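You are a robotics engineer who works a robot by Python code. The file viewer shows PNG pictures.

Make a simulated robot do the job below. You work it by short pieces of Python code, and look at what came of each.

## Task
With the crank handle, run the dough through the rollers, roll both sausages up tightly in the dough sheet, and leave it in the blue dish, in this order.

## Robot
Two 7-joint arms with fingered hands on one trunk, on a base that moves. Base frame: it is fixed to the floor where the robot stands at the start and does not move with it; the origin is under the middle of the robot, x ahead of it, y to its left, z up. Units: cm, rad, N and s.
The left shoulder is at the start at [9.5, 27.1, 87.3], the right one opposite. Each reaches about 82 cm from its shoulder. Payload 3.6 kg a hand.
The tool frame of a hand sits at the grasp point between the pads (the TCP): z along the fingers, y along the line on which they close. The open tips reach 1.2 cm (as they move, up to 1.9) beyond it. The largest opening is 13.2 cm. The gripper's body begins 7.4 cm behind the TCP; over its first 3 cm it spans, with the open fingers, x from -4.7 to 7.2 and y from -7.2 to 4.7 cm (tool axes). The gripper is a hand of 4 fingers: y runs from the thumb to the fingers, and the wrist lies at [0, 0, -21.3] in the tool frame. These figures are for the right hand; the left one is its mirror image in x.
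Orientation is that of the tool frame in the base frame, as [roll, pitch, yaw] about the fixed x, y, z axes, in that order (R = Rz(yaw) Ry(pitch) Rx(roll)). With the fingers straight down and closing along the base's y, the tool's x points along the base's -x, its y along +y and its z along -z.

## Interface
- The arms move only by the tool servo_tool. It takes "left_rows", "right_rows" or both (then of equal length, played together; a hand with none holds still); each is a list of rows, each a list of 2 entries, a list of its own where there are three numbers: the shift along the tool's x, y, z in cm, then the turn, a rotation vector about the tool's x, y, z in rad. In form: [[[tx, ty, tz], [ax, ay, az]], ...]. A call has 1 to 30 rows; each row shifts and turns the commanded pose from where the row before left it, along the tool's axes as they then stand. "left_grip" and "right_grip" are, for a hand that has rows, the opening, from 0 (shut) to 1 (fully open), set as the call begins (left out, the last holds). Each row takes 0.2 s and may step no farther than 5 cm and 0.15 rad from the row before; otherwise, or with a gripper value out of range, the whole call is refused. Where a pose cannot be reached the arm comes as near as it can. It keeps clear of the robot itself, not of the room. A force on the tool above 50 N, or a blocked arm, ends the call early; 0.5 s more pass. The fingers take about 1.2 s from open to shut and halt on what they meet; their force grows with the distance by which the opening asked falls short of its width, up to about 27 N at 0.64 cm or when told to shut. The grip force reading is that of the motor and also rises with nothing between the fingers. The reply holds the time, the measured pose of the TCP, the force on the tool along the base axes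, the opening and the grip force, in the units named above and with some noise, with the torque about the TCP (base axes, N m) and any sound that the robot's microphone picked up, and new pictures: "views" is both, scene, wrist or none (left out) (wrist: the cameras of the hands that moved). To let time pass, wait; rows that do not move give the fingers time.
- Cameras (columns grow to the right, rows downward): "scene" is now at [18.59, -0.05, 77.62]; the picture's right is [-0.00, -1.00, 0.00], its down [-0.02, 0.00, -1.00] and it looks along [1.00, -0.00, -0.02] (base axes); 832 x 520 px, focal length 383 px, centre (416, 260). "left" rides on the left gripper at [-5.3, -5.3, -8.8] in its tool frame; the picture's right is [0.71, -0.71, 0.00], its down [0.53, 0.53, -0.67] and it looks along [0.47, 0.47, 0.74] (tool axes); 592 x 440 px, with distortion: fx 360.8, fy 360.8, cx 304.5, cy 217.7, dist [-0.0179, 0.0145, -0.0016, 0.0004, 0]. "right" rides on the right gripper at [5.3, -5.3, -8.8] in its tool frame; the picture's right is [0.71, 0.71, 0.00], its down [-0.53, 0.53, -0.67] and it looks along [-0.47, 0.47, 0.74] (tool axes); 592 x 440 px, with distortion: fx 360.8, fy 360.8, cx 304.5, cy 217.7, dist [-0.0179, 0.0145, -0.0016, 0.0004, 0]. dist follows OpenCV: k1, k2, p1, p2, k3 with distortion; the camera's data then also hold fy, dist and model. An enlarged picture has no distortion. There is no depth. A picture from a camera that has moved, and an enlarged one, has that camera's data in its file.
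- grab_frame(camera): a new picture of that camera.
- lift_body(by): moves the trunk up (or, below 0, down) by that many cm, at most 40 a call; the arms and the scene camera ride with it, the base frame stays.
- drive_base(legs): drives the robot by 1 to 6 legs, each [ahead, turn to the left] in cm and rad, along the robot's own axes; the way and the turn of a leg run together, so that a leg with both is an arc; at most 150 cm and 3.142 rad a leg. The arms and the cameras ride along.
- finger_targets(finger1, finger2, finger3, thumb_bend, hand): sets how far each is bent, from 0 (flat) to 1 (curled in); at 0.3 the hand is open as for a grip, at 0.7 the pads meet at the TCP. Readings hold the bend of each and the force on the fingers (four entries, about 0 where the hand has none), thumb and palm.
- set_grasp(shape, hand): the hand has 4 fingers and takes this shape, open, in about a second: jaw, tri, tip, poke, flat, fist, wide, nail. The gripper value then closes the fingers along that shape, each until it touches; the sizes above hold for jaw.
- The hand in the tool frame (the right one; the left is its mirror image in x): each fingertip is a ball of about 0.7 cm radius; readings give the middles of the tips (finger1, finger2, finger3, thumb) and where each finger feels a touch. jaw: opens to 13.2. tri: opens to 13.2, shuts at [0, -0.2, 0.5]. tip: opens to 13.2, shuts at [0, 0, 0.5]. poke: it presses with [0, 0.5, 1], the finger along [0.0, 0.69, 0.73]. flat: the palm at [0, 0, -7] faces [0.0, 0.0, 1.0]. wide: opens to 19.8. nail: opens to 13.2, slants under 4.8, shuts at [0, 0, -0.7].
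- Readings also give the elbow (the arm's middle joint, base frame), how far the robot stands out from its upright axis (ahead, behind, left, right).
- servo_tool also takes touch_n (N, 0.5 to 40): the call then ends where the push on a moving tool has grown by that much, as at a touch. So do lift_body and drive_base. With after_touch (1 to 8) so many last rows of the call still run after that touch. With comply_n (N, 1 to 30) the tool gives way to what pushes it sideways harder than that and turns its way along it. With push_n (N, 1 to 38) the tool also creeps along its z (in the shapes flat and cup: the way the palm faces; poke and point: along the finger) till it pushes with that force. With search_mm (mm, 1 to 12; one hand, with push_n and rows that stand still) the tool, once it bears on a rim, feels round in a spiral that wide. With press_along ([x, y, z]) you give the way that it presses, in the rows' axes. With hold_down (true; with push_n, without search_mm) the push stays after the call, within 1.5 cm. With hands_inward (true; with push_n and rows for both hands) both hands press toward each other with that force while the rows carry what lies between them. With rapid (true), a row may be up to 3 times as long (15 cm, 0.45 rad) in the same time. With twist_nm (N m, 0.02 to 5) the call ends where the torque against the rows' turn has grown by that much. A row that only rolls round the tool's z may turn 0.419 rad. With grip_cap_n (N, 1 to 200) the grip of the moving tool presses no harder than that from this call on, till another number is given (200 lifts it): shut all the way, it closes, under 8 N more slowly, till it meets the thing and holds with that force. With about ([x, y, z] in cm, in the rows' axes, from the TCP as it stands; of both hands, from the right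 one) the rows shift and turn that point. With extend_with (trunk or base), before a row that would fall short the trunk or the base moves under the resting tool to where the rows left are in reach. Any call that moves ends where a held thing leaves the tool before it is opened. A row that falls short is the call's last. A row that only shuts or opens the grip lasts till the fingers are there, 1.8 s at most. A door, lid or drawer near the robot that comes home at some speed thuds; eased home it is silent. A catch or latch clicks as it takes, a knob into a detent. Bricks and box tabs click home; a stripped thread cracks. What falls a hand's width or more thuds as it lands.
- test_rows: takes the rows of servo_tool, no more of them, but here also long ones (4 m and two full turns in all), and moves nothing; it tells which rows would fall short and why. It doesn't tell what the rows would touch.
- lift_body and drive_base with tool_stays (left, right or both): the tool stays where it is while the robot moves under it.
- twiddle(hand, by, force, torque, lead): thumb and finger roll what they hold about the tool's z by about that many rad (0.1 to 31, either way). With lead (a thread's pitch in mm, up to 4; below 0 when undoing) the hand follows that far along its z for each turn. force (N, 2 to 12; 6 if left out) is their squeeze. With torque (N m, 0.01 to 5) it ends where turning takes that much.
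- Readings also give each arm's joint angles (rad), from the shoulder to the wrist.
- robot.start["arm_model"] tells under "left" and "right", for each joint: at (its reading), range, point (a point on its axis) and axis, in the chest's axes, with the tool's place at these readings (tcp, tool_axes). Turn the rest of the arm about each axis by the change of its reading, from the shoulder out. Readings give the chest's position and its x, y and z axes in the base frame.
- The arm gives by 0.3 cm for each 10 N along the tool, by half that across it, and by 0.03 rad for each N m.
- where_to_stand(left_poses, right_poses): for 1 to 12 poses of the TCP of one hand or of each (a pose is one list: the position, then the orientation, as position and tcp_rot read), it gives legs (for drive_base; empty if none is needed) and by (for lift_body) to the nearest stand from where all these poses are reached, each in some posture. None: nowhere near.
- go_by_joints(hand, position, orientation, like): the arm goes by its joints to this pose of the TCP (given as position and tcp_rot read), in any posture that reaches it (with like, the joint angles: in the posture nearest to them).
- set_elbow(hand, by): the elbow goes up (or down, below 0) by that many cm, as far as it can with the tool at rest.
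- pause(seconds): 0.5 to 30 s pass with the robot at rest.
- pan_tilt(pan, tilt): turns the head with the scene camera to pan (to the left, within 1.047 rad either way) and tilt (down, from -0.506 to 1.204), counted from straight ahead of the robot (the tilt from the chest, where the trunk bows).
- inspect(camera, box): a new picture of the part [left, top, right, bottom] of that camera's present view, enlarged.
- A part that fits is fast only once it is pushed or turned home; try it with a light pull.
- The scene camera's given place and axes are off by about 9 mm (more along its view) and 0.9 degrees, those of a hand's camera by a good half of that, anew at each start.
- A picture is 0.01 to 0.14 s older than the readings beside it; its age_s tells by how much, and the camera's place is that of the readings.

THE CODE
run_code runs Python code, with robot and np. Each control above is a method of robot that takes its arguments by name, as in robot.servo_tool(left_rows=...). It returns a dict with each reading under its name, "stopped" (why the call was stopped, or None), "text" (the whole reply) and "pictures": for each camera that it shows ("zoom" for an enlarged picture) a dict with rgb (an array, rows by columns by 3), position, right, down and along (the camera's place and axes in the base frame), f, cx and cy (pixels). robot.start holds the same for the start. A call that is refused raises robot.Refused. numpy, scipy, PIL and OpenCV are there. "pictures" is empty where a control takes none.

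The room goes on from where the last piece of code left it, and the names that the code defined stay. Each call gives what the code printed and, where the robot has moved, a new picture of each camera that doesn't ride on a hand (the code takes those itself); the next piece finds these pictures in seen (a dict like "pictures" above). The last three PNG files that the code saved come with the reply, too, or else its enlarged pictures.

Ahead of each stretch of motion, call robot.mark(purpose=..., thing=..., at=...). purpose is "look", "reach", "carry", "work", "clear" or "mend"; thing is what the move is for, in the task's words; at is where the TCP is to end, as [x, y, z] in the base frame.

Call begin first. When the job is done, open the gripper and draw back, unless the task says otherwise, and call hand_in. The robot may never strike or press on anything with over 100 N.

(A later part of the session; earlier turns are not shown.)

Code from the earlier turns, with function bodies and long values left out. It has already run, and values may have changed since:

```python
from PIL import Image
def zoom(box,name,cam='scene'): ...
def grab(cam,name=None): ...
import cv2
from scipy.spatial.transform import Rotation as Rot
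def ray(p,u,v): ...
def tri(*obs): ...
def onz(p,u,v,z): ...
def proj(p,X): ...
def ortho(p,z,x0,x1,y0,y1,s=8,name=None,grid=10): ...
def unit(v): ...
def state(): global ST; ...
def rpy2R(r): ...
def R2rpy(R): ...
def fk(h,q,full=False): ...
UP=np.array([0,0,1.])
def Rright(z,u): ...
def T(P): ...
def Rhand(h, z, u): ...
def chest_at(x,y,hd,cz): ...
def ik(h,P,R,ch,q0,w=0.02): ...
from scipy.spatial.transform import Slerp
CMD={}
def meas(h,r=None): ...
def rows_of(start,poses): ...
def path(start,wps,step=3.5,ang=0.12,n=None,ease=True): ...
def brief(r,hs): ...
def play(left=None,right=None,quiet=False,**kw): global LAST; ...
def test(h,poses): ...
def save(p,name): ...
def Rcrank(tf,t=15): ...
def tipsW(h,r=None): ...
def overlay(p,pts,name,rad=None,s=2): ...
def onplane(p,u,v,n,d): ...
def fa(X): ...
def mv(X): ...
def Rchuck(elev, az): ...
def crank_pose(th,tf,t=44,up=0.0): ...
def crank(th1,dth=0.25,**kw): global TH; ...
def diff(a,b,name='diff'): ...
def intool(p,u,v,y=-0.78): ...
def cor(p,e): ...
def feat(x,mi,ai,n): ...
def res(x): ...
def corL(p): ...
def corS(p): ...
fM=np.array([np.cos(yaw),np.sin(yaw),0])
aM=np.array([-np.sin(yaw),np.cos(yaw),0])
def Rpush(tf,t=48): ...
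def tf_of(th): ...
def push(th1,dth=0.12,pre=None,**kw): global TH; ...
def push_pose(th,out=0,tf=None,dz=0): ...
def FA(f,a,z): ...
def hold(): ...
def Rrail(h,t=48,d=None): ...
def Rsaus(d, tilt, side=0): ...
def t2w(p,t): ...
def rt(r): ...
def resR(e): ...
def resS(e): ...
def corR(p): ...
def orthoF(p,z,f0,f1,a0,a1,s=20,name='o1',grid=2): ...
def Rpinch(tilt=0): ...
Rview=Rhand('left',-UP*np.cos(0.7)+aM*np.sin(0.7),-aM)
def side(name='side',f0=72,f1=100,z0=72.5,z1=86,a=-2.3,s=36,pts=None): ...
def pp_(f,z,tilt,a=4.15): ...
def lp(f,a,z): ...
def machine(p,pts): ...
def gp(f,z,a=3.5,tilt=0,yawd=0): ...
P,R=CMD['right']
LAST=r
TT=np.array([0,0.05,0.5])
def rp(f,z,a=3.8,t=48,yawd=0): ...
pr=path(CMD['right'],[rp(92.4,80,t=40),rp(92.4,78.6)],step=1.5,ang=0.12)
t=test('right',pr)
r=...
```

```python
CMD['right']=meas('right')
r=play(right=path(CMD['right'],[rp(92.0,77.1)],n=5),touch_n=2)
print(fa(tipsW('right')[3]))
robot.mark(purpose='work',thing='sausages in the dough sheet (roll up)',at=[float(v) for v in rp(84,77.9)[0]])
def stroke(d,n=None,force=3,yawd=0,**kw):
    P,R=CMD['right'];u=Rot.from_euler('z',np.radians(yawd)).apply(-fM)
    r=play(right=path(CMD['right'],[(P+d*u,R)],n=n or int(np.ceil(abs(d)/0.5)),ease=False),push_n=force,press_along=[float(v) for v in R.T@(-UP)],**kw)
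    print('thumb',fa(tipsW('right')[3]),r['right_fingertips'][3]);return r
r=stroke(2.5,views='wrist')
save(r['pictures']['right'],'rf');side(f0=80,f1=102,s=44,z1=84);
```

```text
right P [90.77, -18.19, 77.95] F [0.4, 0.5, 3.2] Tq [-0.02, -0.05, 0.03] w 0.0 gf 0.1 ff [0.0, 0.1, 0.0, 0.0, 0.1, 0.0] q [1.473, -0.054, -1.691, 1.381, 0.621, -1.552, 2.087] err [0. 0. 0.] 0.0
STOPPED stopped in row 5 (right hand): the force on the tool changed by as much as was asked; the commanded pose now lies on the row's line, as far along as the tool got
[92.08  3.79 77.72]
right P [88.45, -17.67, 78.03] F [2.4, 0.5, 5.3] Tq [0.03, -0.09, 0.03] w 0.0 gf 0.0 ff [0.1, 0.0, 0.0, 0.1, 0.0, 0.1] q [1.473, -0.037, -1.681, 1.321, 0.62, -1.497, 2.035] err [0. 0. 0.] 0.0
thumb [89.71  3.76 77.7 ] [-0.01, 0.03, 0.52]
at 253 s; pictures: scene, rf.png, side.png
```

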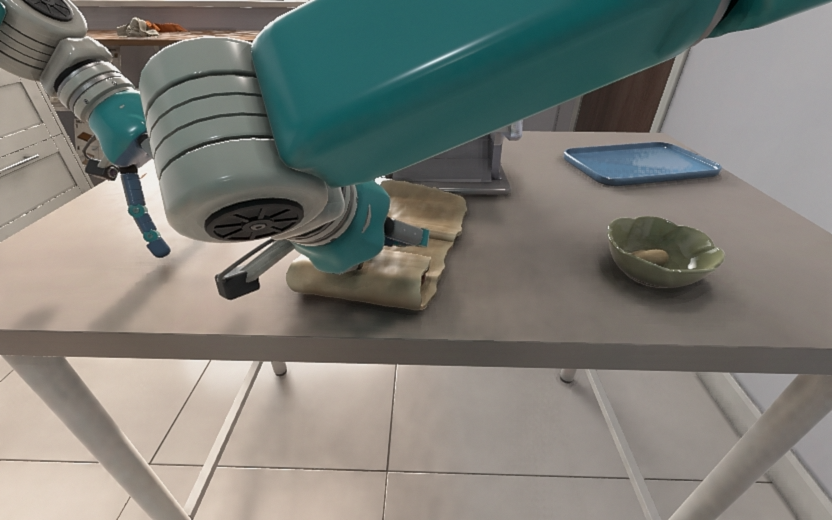

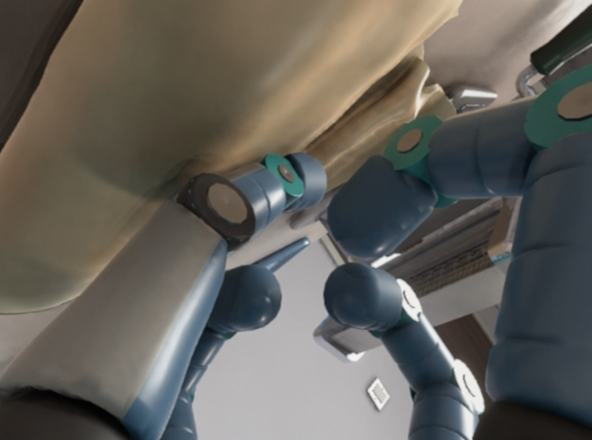

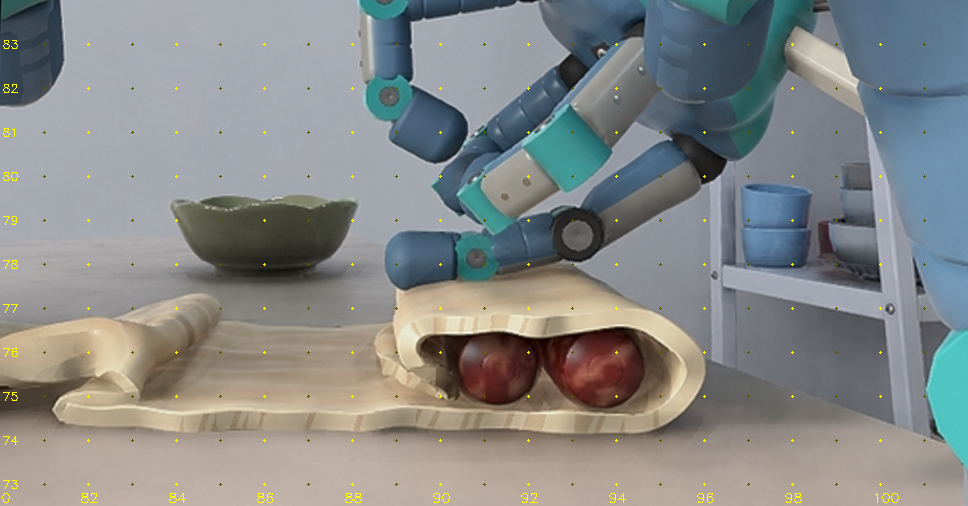

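```python
r=stroke(3.2,views='wrist')
save(r['pictures']['right'],'rf');side(f0=78,f1=100,s=44,z1=84);
```

```text
right P [85.29, -16.78, 77.69] F [0.0, 1.1, -0.3] Tq [0.0, 0.02, -0.01] w 0.0 gf 0.0 ff [0.0, 0.0, 0.0, 0.0, 0.0, 0.0] q [1.464, -0.026, -1.67, 1.223, 0.614, -1.415, 1.965] err [0. 0. 0.] 0.0
thumb [86.43  3.88 77.36] [-0.01, 0.03, 0.52]
at 255 s; pictures: scene, rf.png, side.png
```

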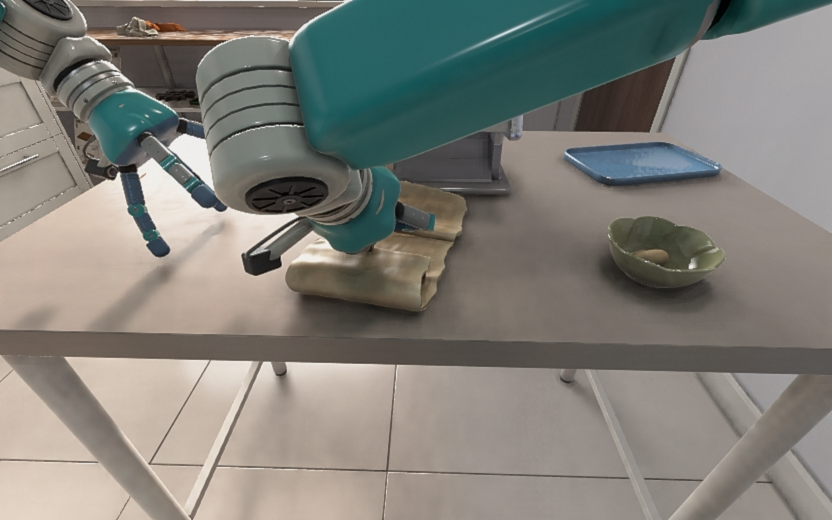

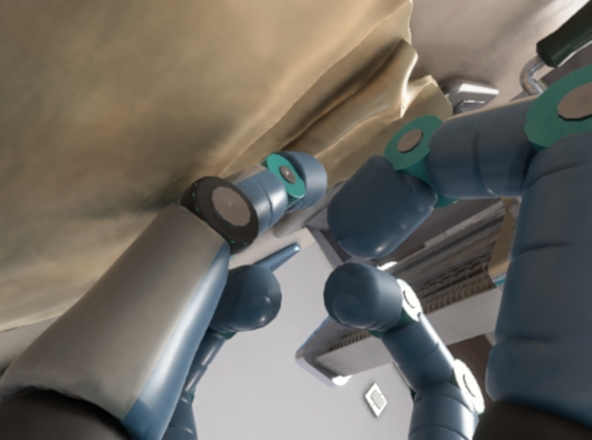

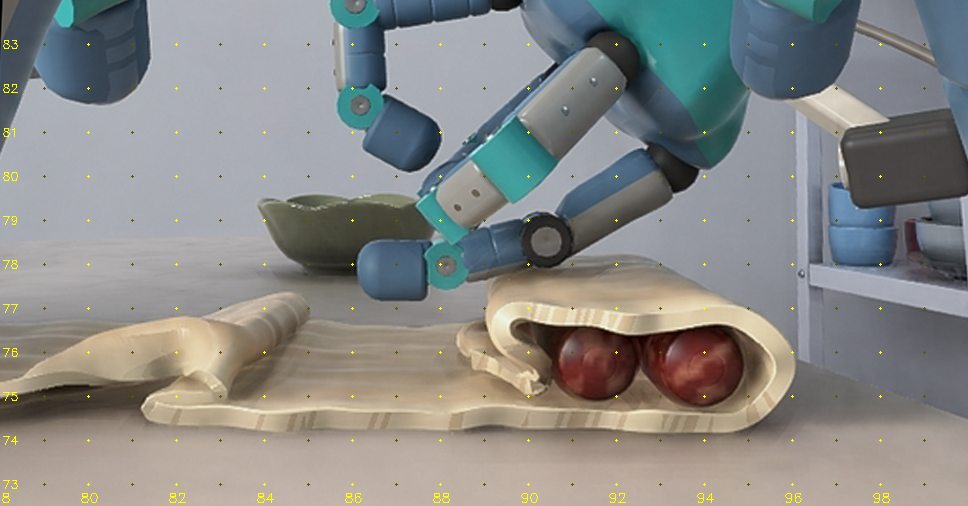

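```python
CMD['right']=meas('right')
r=play(right=path(CMD['right'],[rp(87.5,78.6,t=51),rp(90.9,78.7,t=54)],step=1.2))
r=play(right=path(CMD['right'],[rp(90.9,77.2,t=54)],n=5),touch_n=2)
r=stroke(2.6,n=10,force=4.5,views='wrist')
save(r['pictures']['right'],'rf');side(f0=78,f1=100,s=44,z1=84);
```

```text
right P [89.74, -17.89, 79.08] F [0.3, 0.0, -0.2] Tq [0.01, 0.0, 0.04] w 0.0 gf 0.0 ff [0.0, 0.1, 0.0, 0.0, 0.0, 0.0] q [1.466, -0.061, -1.707, 1.377, 0.522, -1.6, 2.1] err [0.1  0.02 0.13] 0.002
right P [89.56, -17.98, 78.04] F [-0.5, 0.0, 1.2] Tq [0.03, 0.02, -0.01] w 0.0 gf 0.1 ff [0.0, 0.0, 0.0, 0.0, 0.0, 0.0] q [1.456, -0.079, -1.731, 1.344, 0.52, -1.576, 2.112] err [0. 0. 0.] 0.0
STOPPED stopped in row 5 (right hand): the force on the tool changed by as much as was asked; the commanded pose now lies on the row's line, as far along as the tool got
right P [87.24, -17.46, 78.27] F [3.7, 0.1, 6.0] Tq [-0.01, -0.14, -0.03] w 0.0 gf 0.0 ff [0.0, 0.0, 0.0, 0.0, 0.0, 0.0] q [1.456, -0.061, -1.717, 1.285, 0.518, -1.515, 2.061] err [0. 0. 0.] 0.0
thumb [88.47  3.72 77.89] [-0.05, -0.06, 0.57]
at 260 s; pictures: scene, rf.png, side.png
```

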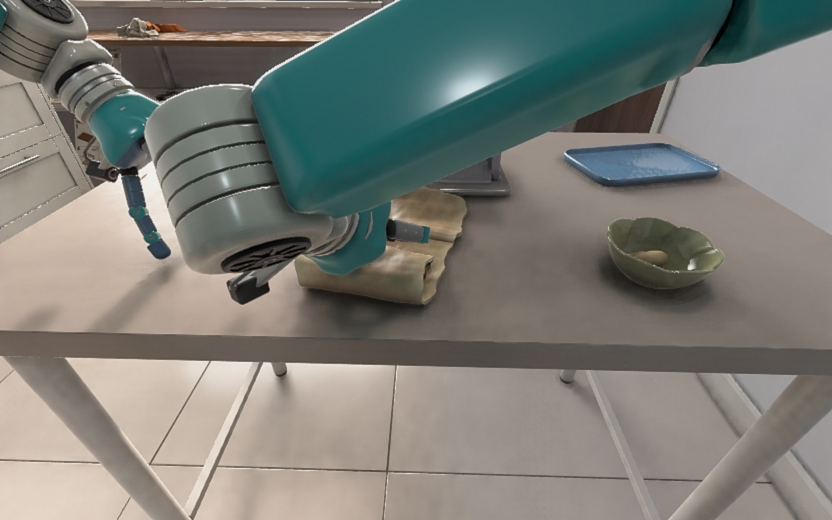

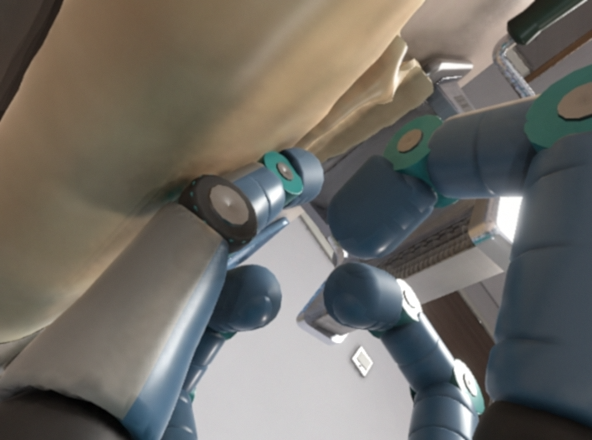

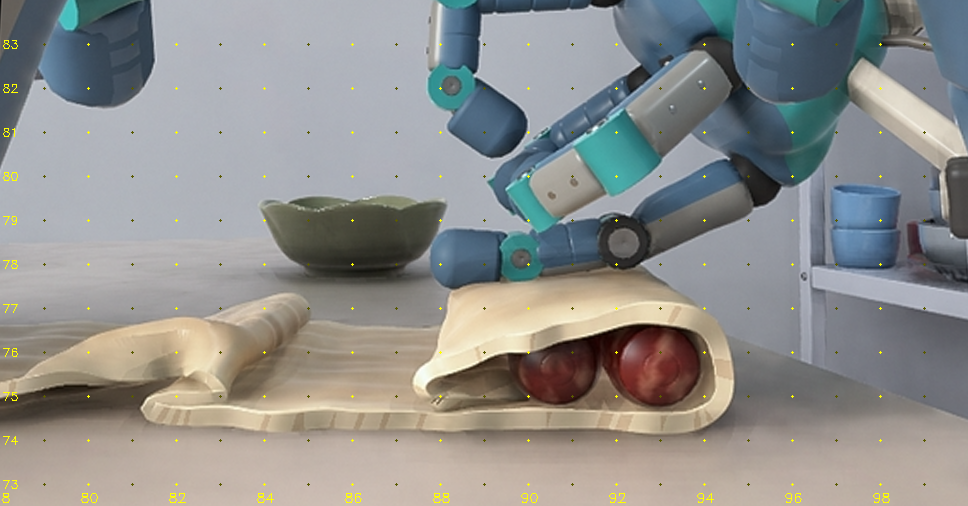

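```python
robot.mark(purpose='mend',thing='dough sheet (undo the loose first turn)',at=[float(v) for v in rp(93,77.9,t=54)[0]])
r=stroke(-4.8,n=14,force=3,views='wrist')
save(r['pictures']['right'],'rf');side(f0=78,f1=100,s=44,z1=84);
```

```text
right P [91.72, -18.43, 77.89] F [-0.3, 0.2, 2.6] Tq [-0.03, -0.05, 0.0] w 0.0 gf 0.1 ff [0.0, 0.0, 0.0, 0.0, 0.0, 0.0] q [1.431, -0.094, -1.716, 1.391, 0.497, -1.644, 2.126] err [0. 0. 0.] 0.0
thumb [93.09  3.74 77.78] [0.05, 0.14, 0.38]
at 264 s; pictures: scene, rf.png, side.png
```

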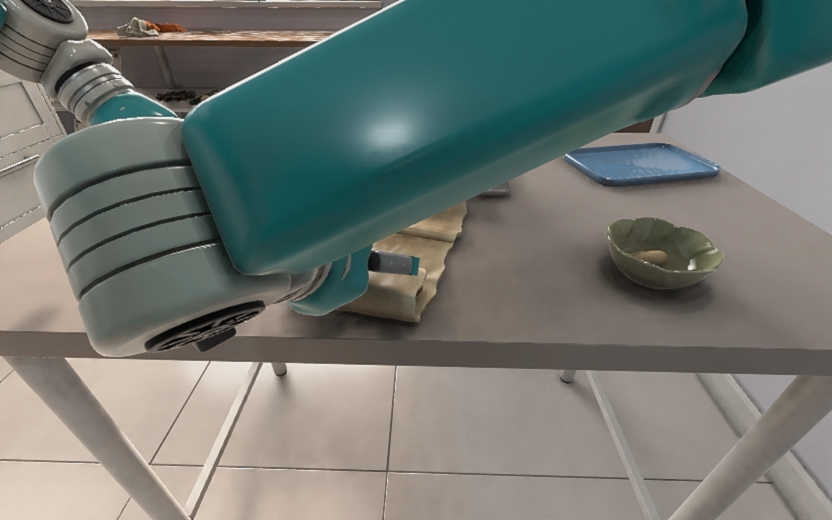

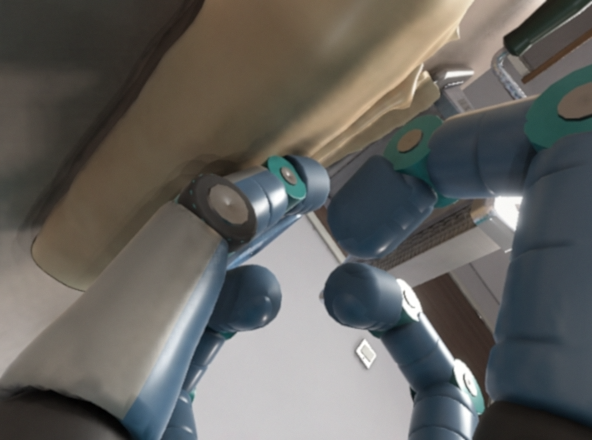

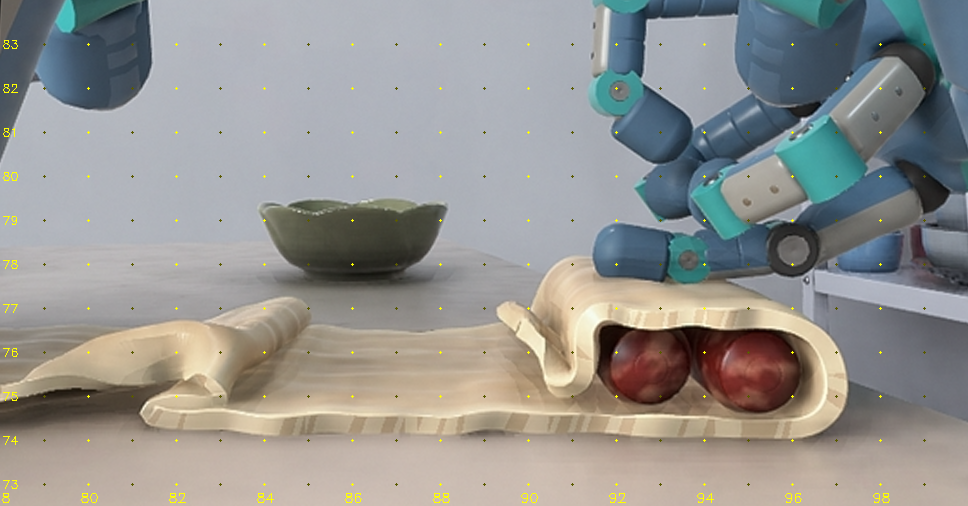

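```python
ps=corS(grab('scene','sc'))
z=zoom([250,130,590,400],'z1')
side('side',f0=72,f1=100,z1=84,a=-2.3,s=40)
print(LAST['text'][:2500])
```

```text
time_s: 263.6
left_position: [81.86, -35.36, 78.94]
left_tcp_rot: [2.606, -0.475, 2.251]
left_contact_force: [-0.5, 0.3, 0.8]
left_torque: [0.02, -0.01, -0.01]
left_grip_width: 13.06
left_grip_force: 0.1
left_shape: jaw
left_bend: [0.3, 0.3, 0.3, 0.31]
left_finger forces: [0.1, 0.0, 0.0, 0.1, 0.0, 0.0]
left_fingertips: [[-7.33, 0.06, 0.49], [0.03, 7.3, 0.54], [7.26, -0.05, 0.51], [0.01, -7.15, 0.52]]
left_joint angles: [1.232, 0.972, -1.538, 1.114, -0.674, 1.094, 0.651]
left_elbow: [103.35, -57.81, 107.39]
right_position: [91.72, -18.43, 77.89]
right_tcp_rot: [2.197, 0.0, -1.81]
right_contact_force: [-0.3, 0.2, 2.6]
right_torque: [-0.03, -0.05, 0.0]
right_grip_width: 0.0
right_grip_force: 0.1
right_shape: poke
right_bend: [0.77, 0.77, 0.77, 0.9]
right_finger forces: [0.0, 0.0, 0.0, 0.0, 0.0, 0.0]
right_fingertips: [[1.99, 0.06, -2.7], [-0.04, 1.94, -2.68], [-2.06, -0.01, -2.65], [0.05, 0.14, 0.38]]
right_joint angles: [1.431, -0.094, -1.716, 1.391, 0.497, -1.644, 2.126]
right_elbow: [107.06, 4.02, 102.29]
right joints allow a turn about the tool's z of: [1.396, 0.0]
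trunk travel left (down, up): [-38.0, 29.5]
robot x, y, heading: [137.31, -13.94, 3.051]
stands out: [59.9, 25.7, 53.8, 35.9]
chest position: [136.24, -13.98, 110.33]
chest axes: [[-0.9943, 0.0955, -0.0472], [-0.0956, -0.9954, 0.0], [-0.0469, 0.0045, 0.9989]]
head pan, tilt: [0.08, 0.62]
at 264 s; pictures: sc.png, z1.png, side.png
```

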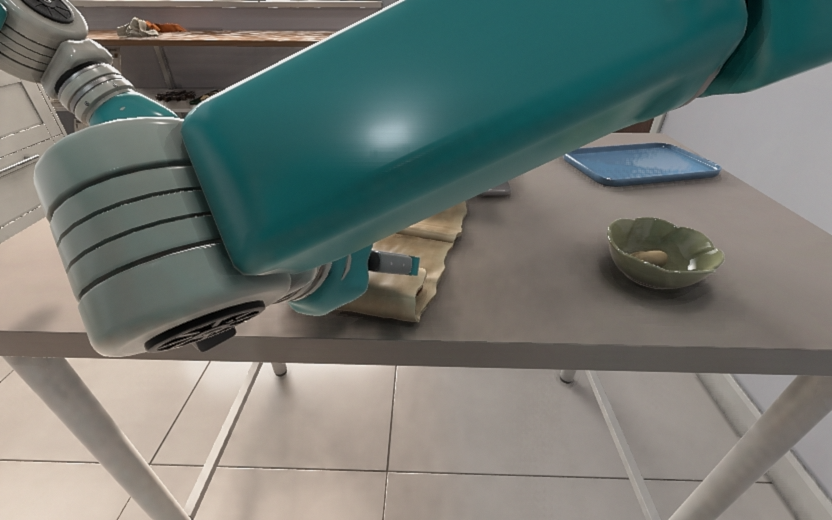

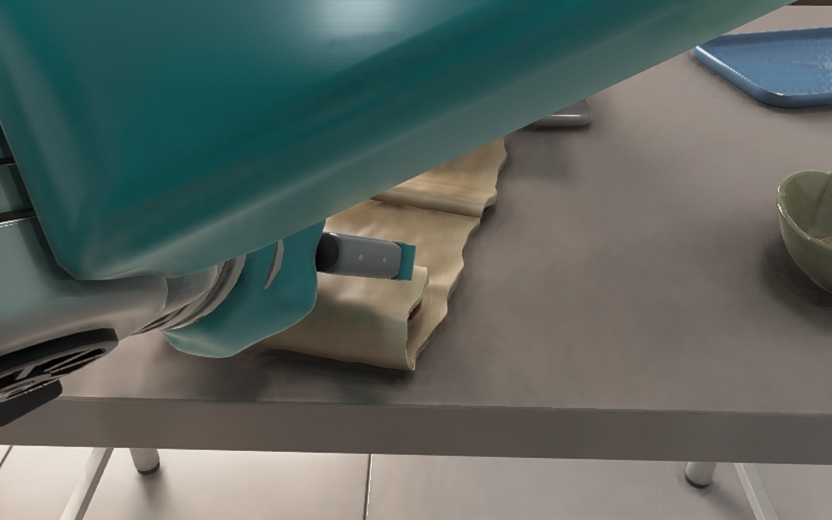

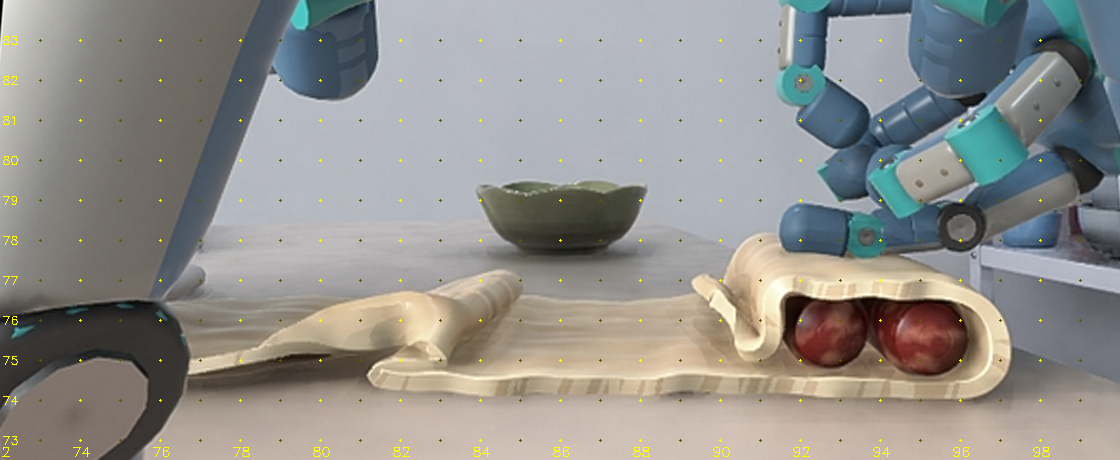

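```python
sN=unit([0.056,0.998,0]);bN=np.cross(sN,UP);print(bN)
def yawv(v,deg): return Rot.from_euler('z',np.radians(deg)).apply(v)
def chest_now(dz=0,fw=0):
    c=np.array(LAST['chest position'],float);A=np.array(LAST['chest axes'],float).T
    hd=LAST['robot x, y, heading'][2];F=np.array([np.cos(hd),np.sin(hd),0])
    c=c+F*(fw-dz*0.2)+dz*UP;A=A@Rot.from_euler('y',-dz*0.0095).as_matrix();return c,A
def Rt(h,t,d,roll=0):
    return Rrail(h,t,unit(d))@Rot.from_euler('z',np.radians(roll)).as_matrix()
qL=np.array(LAST['left_joint angles']);qR=np.array(LAST['right_joint angles'])
for dz,fw in[(0,0),(-10,0),(0,6),(-15,0)]:
    ch=chest_now(dz,fw);print('--',dz,fw)
    q=qL
    for nm,P,R in[('grasp',FA(94.2,3.4,76),Rhand('left',-UP,fM)),('mid',[90.5,-30,76],Rhand('left',-UP,yawv(fM,-35))),('end',[88.5,-41,76],Rhand('left',-UP,-sN)),
                  ('rail0',[88.5,-44,77.9],Rt('left',54,sN)),('rail1',[89,-30,78.5],Rt('left',54,sN)),('rail2',[89.7,-12,79.5],Rt('left',54,sN))]:
        q,e,m_=ik('left',P,R,ch,q);print('L',nm,np.round(q,2),round(e,2),round(m_.min(),2))
    q=qR
    for nm,P,R in[('pin',[81,-21,75.2],Rt('right',40,[-0.5,-0.87,0])),('pin2',[90,-18,75.2],Rt('right',40,[-0.2,-0.9,0])),('fork',[88.7,-37,75.2],Rt('right',45,-sN))]:
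        q,e,m_=ik('right',P,R,ch,q);print('R',nm,np.round(q,2),round(e,2),round(m_.min(),2))
    for roll in(90,-90,180):
        q2,e,m_=ik('right',[88.7,-37,75.2],Rt('right',55,-sN,roll),ch,q);print('R fork',roll,np.round(q2,2),round(e,2),round(m_.min(),2))
```

```text
[ 1.   -0.06  0.  ]
-- 0 0
L grasp [ 2.08  0.17 -2.57  1.59 -0.44  0.42  2.99] 0.0 0.0
L mid [ 1.73  0.77 -2.13  1.73 -1.41  0.78  2.76] 0.0 0.24
L end [ 1.36  1.11 -1.69  1.72 -1.61  1.05  1.71] 0.0 0.8
L rail0 [ 0.78  1.23 -1.16  1.3  -0.57  1.09  1.3 ] 0.0 0.91
L rail1 [ 0.92  1.1  -1.27  1.55 -0.71  0.77  1.6 ] 0.0 0.96
L rail2 [ 1.25  0.76 -1.58  1.55 -0.75  0.42  1.91] 0.0 0.97
R pin [ 1.4   0.14 -1.62  0.92  1.66 -0.47 -0.15] 0.0 0.54
R pin2 [ 1.25  0.38 -1.48  1.36  1.5  -0.58 -0.31] 0.0 0.78
R fork [ 1.39 -0.4  -1.52  0.21  2.31 -0.69 -1.18] 1.27 0.0
R fork 90 [ 1.31 -0.38 -1.36  0.2   2.39 -0.67  0.12] 0.98 0.02
R fork -90 [ 1.29 -0.39 -1.23  0.2   2.24 -0.68 -3.  ] 0.97 0.0
R fork 180 [ 1.34 -0.38 -1.61  0.2  -0.45  0.65 -1.49] 0.97 0.02
-- -10 0
L grasp [ 2.46  0.29 -2.57  1.79 -0.29  0.5   2.89] 0.0 0.0
L mid [ 2.07  0.94 -2.14  1.93 -1.27  0.88  2.74] 0.0 0.26
L end [ 1.67  1.31 -1.7   1.92 -1.47  1.18  1.74] 0.0 0.59
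L rail0 [ 1.12  1.53 -1.37  1.59 -0.4   1.05  1.37] 0.0 0.92
L rail1 [ 1.27  1.36 -1.42  1.83 -0.58  0.72  1.71] 0.0 0.69
L rail2 [ 1.66  0.94 -1.74  1.81 -0.57  0.33  1.99] 0.0 0.7
R pin [ 1.47  0.32 -1.27  1.28  1.27 -0.8   0.12] 0.0 0.72
R pin2 [ 1.37  0.51 -1.25  1.64  1.36 -0.84 -0.09] 0.0 0.88
R fork [ 1.58 -0.1  -1.29  0.8   1.77 -0.75 -0.61] 0.0 0.3
R fork 90 [ 1.48 -0.04 -1.28  0.9   1.86 -0.59  0.83] 0.0 0.36
R fork -90 [ 1.44 -0.05 -1.21  0.9   1.77 -0.63 -2.29] 0.0 0.35
R fork 180 [ 1.78 -0.04 -1.84  0.9  -0.16  0.37 -1.27] 0.0 0.36
-- 0 6
L grasp [ 2.17  0.14 -2.57  1.8  -0.38  0.28  3.  ] 0.86 0.0
L mid [ 1.97  0.61 -2.48  1.96 -1.41  0.43  3.  ] 0.01 0.0
L end [ 1.49  1.19 -1.93  1.97 -1.68  0.92  1.91] 0.0 0.55
L rail0 [ 0.77  1.41 -1.3   1.57 -0.45  0.94  1.2 ] 0.0 0.94
L rail1 [ 0.93  1.24 -1.41  1.81 -0.66  0.59  1.56] 0.0 0.7
L rail2 [ 1.36  0.82 -1.79  1.8  -0.63  0.17  1.85] 0.0 0.71
R pin [ 1.36  0.25 -1.61  1.27  1.14 -0.51  0.38] 0.0 0.65
R pin2 [ 1.23  0.43 -1.52  1.62  1.17 -0.59  0.06] 0.0 0.84
R fork [ 1.31 -0.21 -1.43  0.75  1.74 -0.59 -0.67] 0.0 0.19
R fork 90 [ 1.2  -0.16 -1.39  0.8   1.9  -0.47  0.66] 0.0 0.24
R fork -90 [ 1.16 -0.17 -1.3   0.8   1.76 -0.52 -2.46] 0.0 0.23
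R fork 180 [ 1.43 -0.17 -1.81  0.8  -0.33  0.3  -1.35] 0.0 0.23
-- -15 0
L grasp [ 2.63  0.36 -2.57  1.85 -0.24  0.59  2.87] 0.0 0.0
L mid [ 2.18  1.04 -2.06  1.99 -1.22  1.01  2.74] 0.0 0.26
L end [ 1.82  1.39 -1.69  1.98 -1.38  1.27  1.73] 0.0 0.54
L rail0 [ 1.32  1.65 -1.45  1.69 -0.36  1.07  1.42] 0.0 0.83
L rail1 [ 1.45  1.46 -1.46  1.92 -0.54  0.74  1.78] 0.0 0.6
L rail2 [ 1.86  1.01 -1.79  1.9  -0.52  0.34  2.05] 0.0 0.62
R pin [ 1.55  0.37 -1.17  1.38  1.25 -0.92  0.18] 0.0 0.77
R pin2 [ 1.46  0.55 -1.16  1.73  1.38 -0.95 -0.01] 0.0 0.79
R fork [ 1.68 -0.02 -1.24  0.96  1.7  -0.8  -0.44] 0.0 0.38
R fork 90 [ 1.6   0.05 -1.26  1.06  1.77 -0.61  1.05] 0.0 0.45
R fork -90 [ 1.59  0.04 -1.23  1.06  1.73 -0.63 -2.09] 0.0 0.44
R fork 180 [ 1.74  0.08 -1.49  1.06  2.12 -0.46  2.51] 0.0 0.48
at 264 s; pictures: none, as the robot has not moved
```

```python
CMD['left']=meas('left');CMD['right']=meas('right')
RpinR=Rt('right',35,[-0.8,-0.6,0])
RgL=Rhand('left',-UP,-aM)
P,R=CMD['right']
pr=path(CMD['right'],[(P+[0.3,0.6,3.0],R),(np.array([91,-9,84.5]),Slerp([0,1],Rot.from_matrix([R,RpinR]))(0.5).as_matrix()),(np.array([89,-1,85.]),RpinR)],n=12)
P,R=CMD['left'];sl=Slerp([0,1],Rot.from_matrix([R,RgL]))
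print(np.linalg.norm(Rot.from_matrix(R.T@RgL).as_rotvec()))
pl=path(CMD['left'],[(P+[1.5,0.5,3.5],sl(0.3).as_matrix()),(np.array([88.5,-28,84.]),sl(0.7).as_matrix()),(FA(94.4,3.4,82.5),RgL)],n=16)
print(test('left',pl));print(test('right',pr))
for i in range(16):
    a=pl[i];b=pr[min(i,11)]
    low=min((a[0]+a[1]@np.array(t))[2] for t in LAST['left_fingertips'])
    print(i,np.round(a[0],1),round(low,1),np.round(b[0],1),round(np.linalg.norm(a[0]-b[0]),1))
```

```text
0.7001254010454585
every row is in reach
left fingertips at the last pose, as now bent (base frame): [[96.3, -25.2, 82.2], [98.7, -15.2, 82.2], [88.7, -12.7, 82.2], [86.3, -22.7, 82.2]]
every row is in reach
right fingertips at the last pose, as now bent (base frame): [[91.4, -1.7, 87.3], [89.0, -1.1, 88.4], [89.0, 1.4, 87.3], [88.8, -1.3, 84.8]]
0 [ 82.  -35.3  79.9] 76.4 [ 92.  -18.1  80.3] 19.9
1 [ 82.3 -35.2  80.8] 77.4 [ 92.  -17.4  81.5] 20.4
2 [ 82.7 -35.1  81.6] 78.5 [ 91.9 -16.1  82.5] 21.1
3 [ 83.2 -34.9  82.3] 79.3 [ 91.7 -14.3  83.3] 22.4
4 [ 83.8 -34.6  82.7] 80.0 [ 91.5 -12.2  83.9] 23.7
5 [ 84.7 -33.6  83.2] 80.7 [ 91.2 -10.   84.4] 24.4
6 [ 85.9 -32.1  83.6] 81.3 [90.9 -8.2 84.6] 24.4
7 [ 87.1 -30.3  83.8] 81.9 [90.5 -6.5 84.7] 24.1
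8 [ 88.2 -28.6  84. ] 82.3 [90.1 -4.9 84.9] 23.8
9 [ 89.  -27.1  84. ] 82.5 [89.8 -3.5 84.9] 23.6
10 [ 89.8 -25.6  83.9] 82.6 [89.4 -2.2 85. ] 23.5
11 [ 90.5 -24.2  83.7] 82.6 [89. -1. 85.] 23.3
12 [ 91.1 -22.9  83.5] 82.6 [89. -1. 85.] 22.0
13 [ 91.6 -21.6  83.2] 82.4 [89. -1. 85.] 20.8
14 [ 92.1 -20.3  82.9] 82.2 [89. -1. 85.] 19.6
15 [ 92.5 -19.   82.5] 82.0 [89. -1. 85.] 18.5
at 264 s; pictures: scene
```

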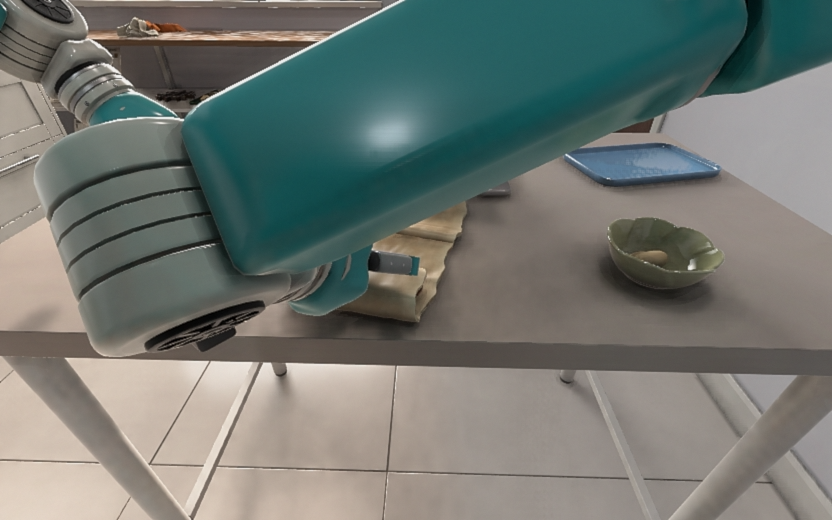

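```python
robot.mark(purpose='reach',thing='dough sheet with the sausages',at=[float(v) for v in FA(94.4,3.4,76.3)])
r=play(left=pl,right=pr,left_grip=0.76)
r=robot.lift_body(by=-11,tool_stays='both');LAST=r;print(r['stopped'],r['chest position'],r['chest axes']);brief(r,['left','right'])
ps=corS(grab('scene','sc'));print(ps['position'],ps['along'])
pL=corL(grab('left','L'))
print([np.round(fa(t),2) for t in tipsW('left')],r['left_fingertips'])
```

```text
left P [92.65, -18.99, 82.56] F [0.4, 0.3, 0.5] Tq [0.04, 0.0, 0.02] w 9.92 gf 0.1 ff [0.0, 0.0, 0.1, 0.1, 0.0, 0.1] q [1.841, 0.595, -1.939, 1.705, -1.311, 0.956, 1.965] err [0.12 0.03 0.06] 0.004
right P [88.91, -0.91, 85.1] F [0.0, 0.7, -0.3] Tq [-0.03, -0.04, 0.03] w 0.0 gf 0.2 ff [0.1, 0.0, 0.1, 0.0, 0.0, 0.0] q [1.679, 0.869, -1.845, 1.974, 0.941, -0.625, 1.103] err [-0.09  0.09  0.1 ] 0.003
None [134.7, -13.9, 99.21] [[-0.9882, 0.0949, -0.1203], [-0.0956, -0.9954, 0.0], [-0.1198, 0.0115, 0.9927]]
left P [92.57, -18.86, 82.78] F [-0.2, 0.7, -0.7] Tq [0.02, 0.02, -0.01] w 9.92 gf 0.0 ff [0.0, 0.0, 0.0, 0.1, 0.0, 0.0] q [2.087, 0.757, -1.822, 1.813, -1.155, 1.134, 1.943] err [0.04 0.16 0.28] 0.005
right P [89.12, -0.94, 85.04] F [0.6, -0.6, 0.8] Tq [-0.01, 0.02, -0.01] w 0.0 gf 0.1 ff [0.0, 0.0, 0.0, 0.0, 0.0, 0.0] q [2.005, 1.023, -1.805, 2.093, 1.304, -0.695, 0.941] err [0.12 0.06 0.04] 0.003
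[120.82 -13.26  87.47] [-0.81  0.02 -0.58]
[array([98.32, -0.32, 82.3 ]), array([98.41,  7.63, 82.26]), array([90.39,  7.6 , 82.34]), array([90.42, -0.44, 82.18])] [[-5.52, 0.0, 0.46], [0.02, 5.7, 0.53], [5.69, 0.03, 0.46], [0.0, -5.66, 0.59]]
at 270 s; pictures: scene, sc.png, L.png
```

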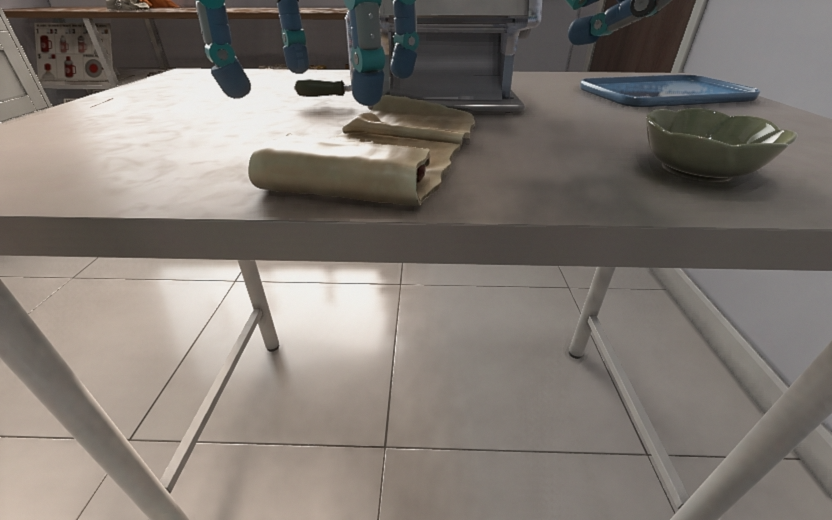

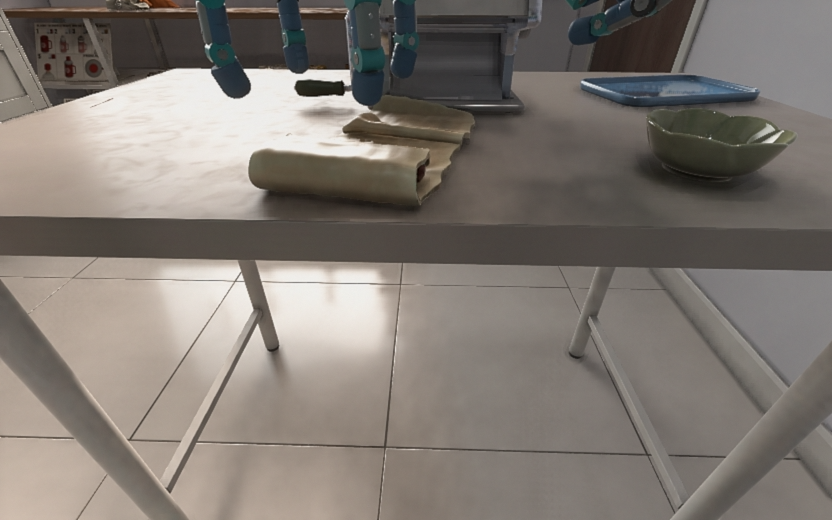

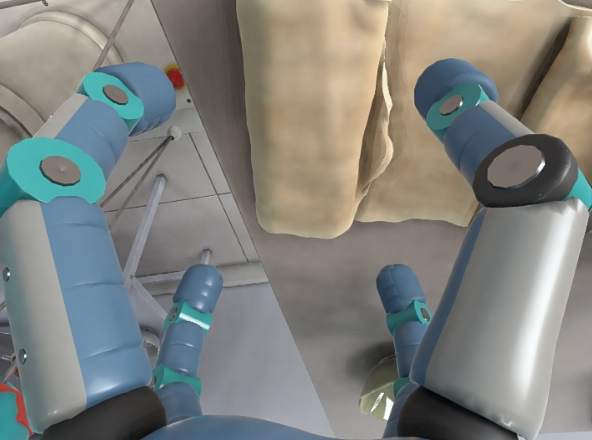

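```python
zl_=corL(robot.inspect(camera='left',box=[200,0,520,260])['pictures']['zoom']);save(zl_,'zl')
orthoF(zl_,76.7,84,101,-4,12,s=45,name='o1',grid=1)
z=zoom([230,80,500,230],'z1')
print(fa(pL['position']))
```

```text
[94.17 -4.64 91.77]
at 270 s; pictures: zl.png, o1.png, z1.png
```

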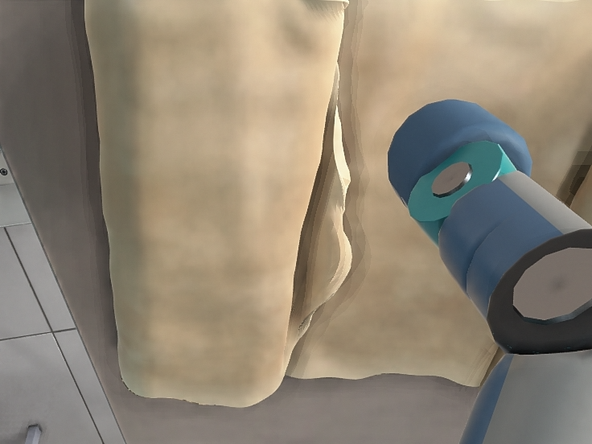

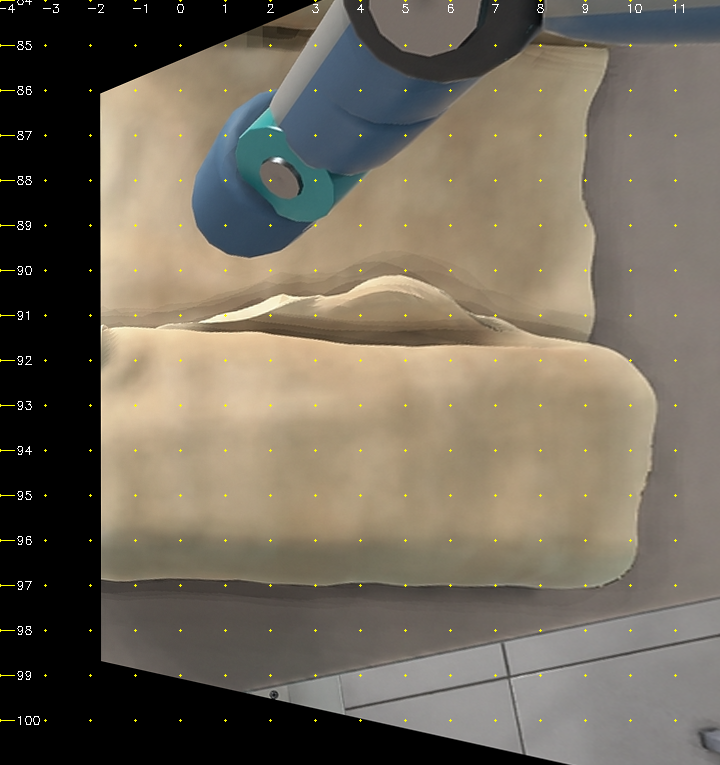

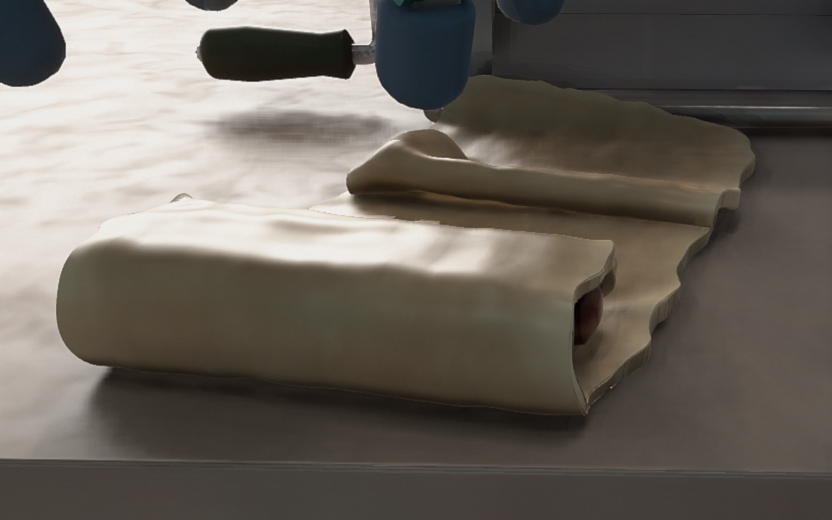

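```python
M_=np.eye(3)-2*np.outer(aM,aM)
RviewR=M_@Rview@np.diag([-1,1,1.])
camoff=np.array([5.3,-5.3,-8.8]);al=np.array([-0.47,0.47,0.74])
print('z',fa(RviewR[:,2]),'camoff',fa(RviewR@camoff),'along',fa(RviewR@al))
pR=corR(grab('right','R'));print(fa(pR['position']),fa(pR['along']))
print('bowl',fa(np.array([89,13.5,78.3])))
```

```text
z [ 0.   -0.64 -0.76] camoff [-0.  11.4  1.9] along [ 0.   -0.99 -0.14]
[95.73 23.7  89.13] [-0.88 -0.33 -0.34]
bowl [83.28 34.17 78.3 ]
at 270 s; pictures: R.png
```

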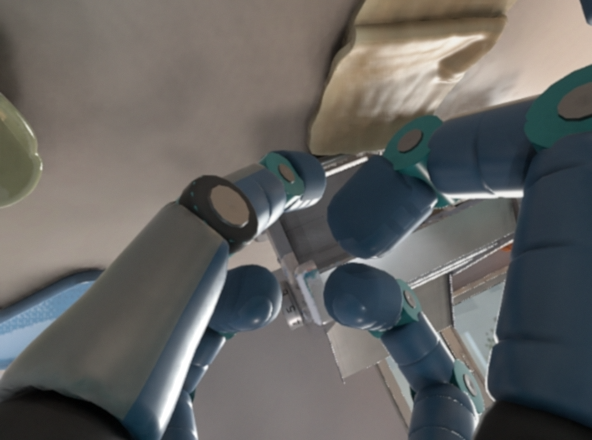

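```python
def Rcross(tilt=0,d=None):
    # left hand: finger3 ahead along d, finger1 behind; tilt>0 leans the wrist ahead
    d=-fM if d is None else d;t=np.radians(tilt)
    z=-UP*np.cos(t)-d*np.sin(t);x=unit(d-z*(z@d));return np.stack([x,np.cross(z,x),z],1)
CMD['left']=meas('left');CMD['right']=meas('right')
Rc6=Rcross(-5)
pl=path(CMD['left'],[(FA(94.7,4.3,80.5),Rc6)],n=9)
pr=path(CMD['right'],[(FA(96,24,79.6),RviewR)],n=9)
print(np.linalg.norm(Rot.from_matrix(CMD['right'][1].T@RviewR).as_rotvec()))
tl=test('left',pl);tr=test('right',pr);print(tl);print(tr)
if tl.startswith('every') and tr.startswith('every'):
    robot.mark(purpose='reach',thing='hem of the dough sheet',at=[float(v) for v in FA(94.7,4.3,75.7)])
    LAST=robot.set_grasp(shape='jaw',hand='right')
    r=play(left=pl,right=pr)
    r=robot.finger_targets(finger1=0.51,finger3=0.51,finger2=0.0,thumb_bend=0.0,hand='left');LAST=r
    print([np.round(fa(t),2) for t in tipsW('left')],r['left_fingertips'],r['left_bend'])
    def sideR(name='side',f0=80,f1=101,z0=73,z1=83,a=9.3,s=50,tips=(0,2)):
        p0=corR(grab('right'))
        uv=np.array([proj(p0,FA(f,a,z)) for f in(f0,f1) for z in(z0,z1)])
        box=[int(max(0,uv[:,0].min())),int(max(0,uv[:,1].min())),int(min(591,uv[:,0].max())),int(min(439,uv[:,1].max()))]
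        p=corR(robot.inspect(camera='right',box=box)['pictures']['zoom'])
        H=int((z1-z0)*s);W=int((f1-f0)*s)
        zs=z1-(np.arange(H)+.5)/s; fs=f0+(np.arange(W)+.5)/s
        X=(fs[None,:,None]*fM+a*aM+zs[:,None,None]*UP).reshape(-1,3)
        uv=proj(p,X)
        im=cv2.remap(np.ascontiguousarray(p['rgb']),uv[0].reshape(H,W).astype('f4'),uv[1].reshape(H,W).astype('f4'),cv2.INTER_CUBIC)
        for z in np.arange(np.ceil(z0),z1,1):
            r_=int((z1-z)*s);cv2.putText(im,'%g'%z,(2,r_+4),0,0.4,(255,255,0),1)
            for f in np.arange(np.ceil(f0)+1,f1,1): cv2.circle(im,(int((f-f0)*s),r_),1,(255,255,0) if f%2==0 else (90,90,0),-1)
        for f in np.arange(np.ceil(f0/2)*2,f1,2): cv2.putText(im,'%g'%f,(int((f-f0)*s)-8,H-4),0,0.45,(255,255,0),1)
        for i in tips:
            q=fa(tipsW('left')[i]);cv2.circle(im,(int((q[0]-f0)*s),int((z1-q[2])*s)),int(0.7*s),(0,255,255),1)
        Image.fromarray(im).save(name+'.png');return p
    grab('right','R');sideR();grab('left','L')
```

```text
1.3936602955884059
every row is in reach
left fingertips at the last pose, as now bent (base frame): [[98.4, -19.7, 79.3], [94.4, -12.8, 79.8], [87.5, -17.0, 80.3], [91.6, -23.9, 79.7]]
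every row is in reach
right fingertips at the last pose, as now bent (base frame): [[100.9, 3.0, 80.7], [100.4, 1.0, 82.4], [97.7, 1.6, 82.5], [98.8, 0.3, 79.1]]
Traceback (most recent call last):
  File "code107", line 14, in <module>
    r=play(left=pl,right=pr)
  File "code19", line 37, in play
    r=robot.servo_tool(**a,**kw);LAST=r
Refused: row 3 steps farther than a row can; nothing moved
at 271 s; pictures: scene
```

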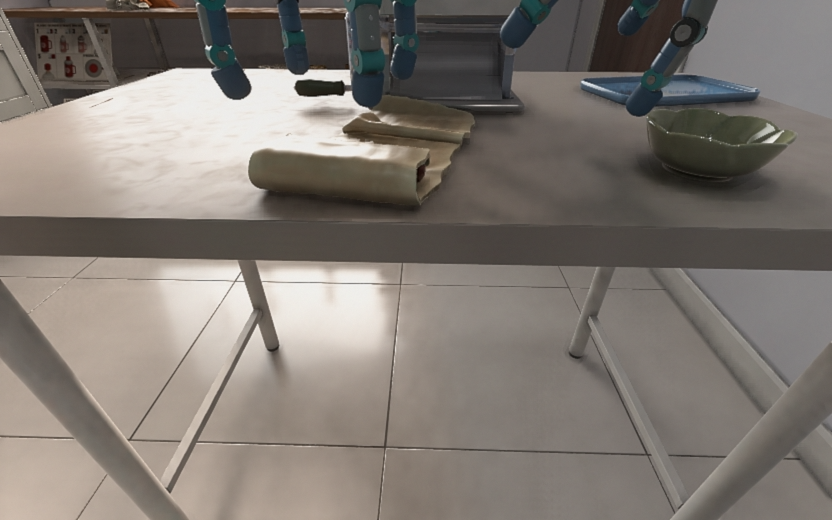

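```python
pl=path(CMD['left'],[(FA(94.7,4.3,80.5),Rc6)],n=12)
pr=path(CMD['right'],[(FA(94,23,83.5),Slerp([0,1],Rot.from_matrix([CMD['right'][1],RviewR]))(0.55).as_matrix()),(FA(96,24,79.6),RviewR)],n=12)
for P,R in pr:
    T_=[P+R@np.array(t) for t in LAST['right_fingertips']]
    print([(round(float(np.linalg.norm(t[:2]-[89,13.5])),1),round(float(t[2]),1)) for t in T_])
tl=test('left',pl);tr=test('right',pr);print(tl[:30],tr[:30])
def sideR(name='side',f0=80,f1=101,z0=73,z1=83,a=9.3,s=50,tips=(0,2)):
    p0=corR(grab('right'))
    uv=np.array([proj(p0,FA(f,a,z)) for f in(f0,f1) for z in(z0,z1)])
    box=[int(max(0,uv[:,0].min())),int(max(0,uv[:,1].min())),int(min(591,uv[:,0].max())),int(min(439,uv[:,1].max()))]
    p=corR(robot.inspect(camera='right',box=box)['pictures']['zoom'])
    H=int((z1-z0)*s);W=int((f1-f0)*s)
    zs=z1-(np.arange(H)+.5)/s; fs=f0+(np.arange(W)+.5)/s
    X=(fs[None,:,None]*fM+a*aM+zs[:,None,None]*UP).reshape(-1,3)
    uv=proj(p,X)
    im=cv2.remap(np.ascontiguousarray(p['rgb']),uv[0].reshape(H,W).astype('f4'),uv[1].reshape(H,W).astype('f4'),cv2.INTER_CUBIC)
    for z in np.arange(np.ceil(z0),z1,1):
        r_=int((z1-z)*s);cv2.putText(im,'%g'%z,(2,r_+4),0,0.4,(255,255,0),1)
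        for f in np.arange(np.ceil(f0)+1,f1,1): cv2.circle(im,(int((f-f0)*s),r_),1,(255,255,0) if f%2==0 else (90,90,0),-1)
    for f in np.arange(np.ceil(f0/2)*2,f1,2): cv2.putText(im,'%g'%f,(int((f-f0)*s)-8,H-4),0,0.45,(255,255,0),1)
    for i in tips:
        q=fa(tipsW('left')[i]);cv2.circle(im,(int((q[0]-f0)*s),int((z1-q[2])*s)),int(0.7*s),(0,255,255),1)
    Image.fromarray(im).save(name+'.png');return p
ok=all((np.linalg.norm((P+R@np.array(t))[:2]-[89,13.5])>8 or (P+R@np.array(t))[2]>80.5) and (P+R@np.array(t))[2]>75.2 for P,R in pr for t in LAST['right_fingertips'])
print(ok)
if ok and tl.startswith('every') and tr.startswith('every'):
    r=play(left=pl,right=pr)
    r=robot.finger_targets(finger1=0.51,finger3=0.51,finger2=0.0,thumb_bend=0.0,hand='left');LAST=r
    print([np.round(fa(t),2) for t in tipsW('left')],r['left_fingertips'],r['left_bend'])
    grab('right','R');sideR();grab('left','L')
```

```text
[(20.6, 84.4), (18.7, 88.7), (9.9, 84.8), (11.8, 80.4)]
[(20.6, 84.0), (18.8, 88.7), (9.9, 85.0), (11.7, 80.2)]
[(20.7, 83.5), (19.0, 88.5), (10.2, 85.1), (11.6, 80.0)]
[(20.8, 83.0), (19.4, 88.3), (10.6, 85.1), (11.5, 79.7)]
[(20.9, 82.3), (20.0, 87.9), (11.1, 85.1), (11.4, 79.4)]
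[(20.9, 81.6), (20.5, 87.5), (11.9, 85.1), (11.2, 79.1)]
[(20.8, 80.8), (21.1, 87.0), (12.6, 85.0), (10.9, 78.8)]
[(20.6, 79.9), (21.6, 86.2), (13.5, 84.7), (10.7, 78.3)]
[(20.3, 78.9), (22.1, 85.3), (14.3, 84.2), (10.5, 77.7)]
[(20.0, 77.9), (22.4, 84.4), (15.0, 83.7), (10.4, 77.2)]
[(19.5, 76.9), (22.7, 83.4), (15.7, 83.1), (10.3, 76.6)]
[(19.0, 76.0), (22.8, 82.4), (16.3, 82.5), (10.2, 76.0)]
every row is in reach
left fin every row is in reach
right fi
True
left P [92.97, -18.46, 80.35] F [-0.6, -0.3, 0.2] Tq [0.01, 0.02, -0.03] w 9.92 gf 0.1 ff [0.1, 0.0, 0.1, 0.0, 0.1, 0.0] q [2.159, 0.703, -1.963, 1.89, -1.232, 0.946, 2.829] err [-0.06 -0.24 -0.15] 0.004
right P [98.84, 0.68, 79.45] F [-1.2, -0.3, -0.1] Tq [0.03, 0.01, 0.01] w 13.13 gf 0.1 ff [0.0, 0.0, 0.0, 0.0, 0.0, 0.0] q [1.883, 1.197, -1.974, 2.232, 1.813, -0.319, -1.075] err [-0.11  0.07 -0.15] 0.003
[array([98.55,  4.08, 79.52]), array([94.8 , 13.17, 81.  ]), array([90.94,  4.03, 80.13]), array([94.74, -5.5 , 81.26])] [[-3.9, 0.01, 0.49], [0.02, 9.08, -0.66], [3.74, -0.08, 0.53], [-0.01, -9.59, -0.93]] [0.51, 0.13, 0.51, 0.13]
at 275 s; pictures: scene, R.png, side.png, L.png
```

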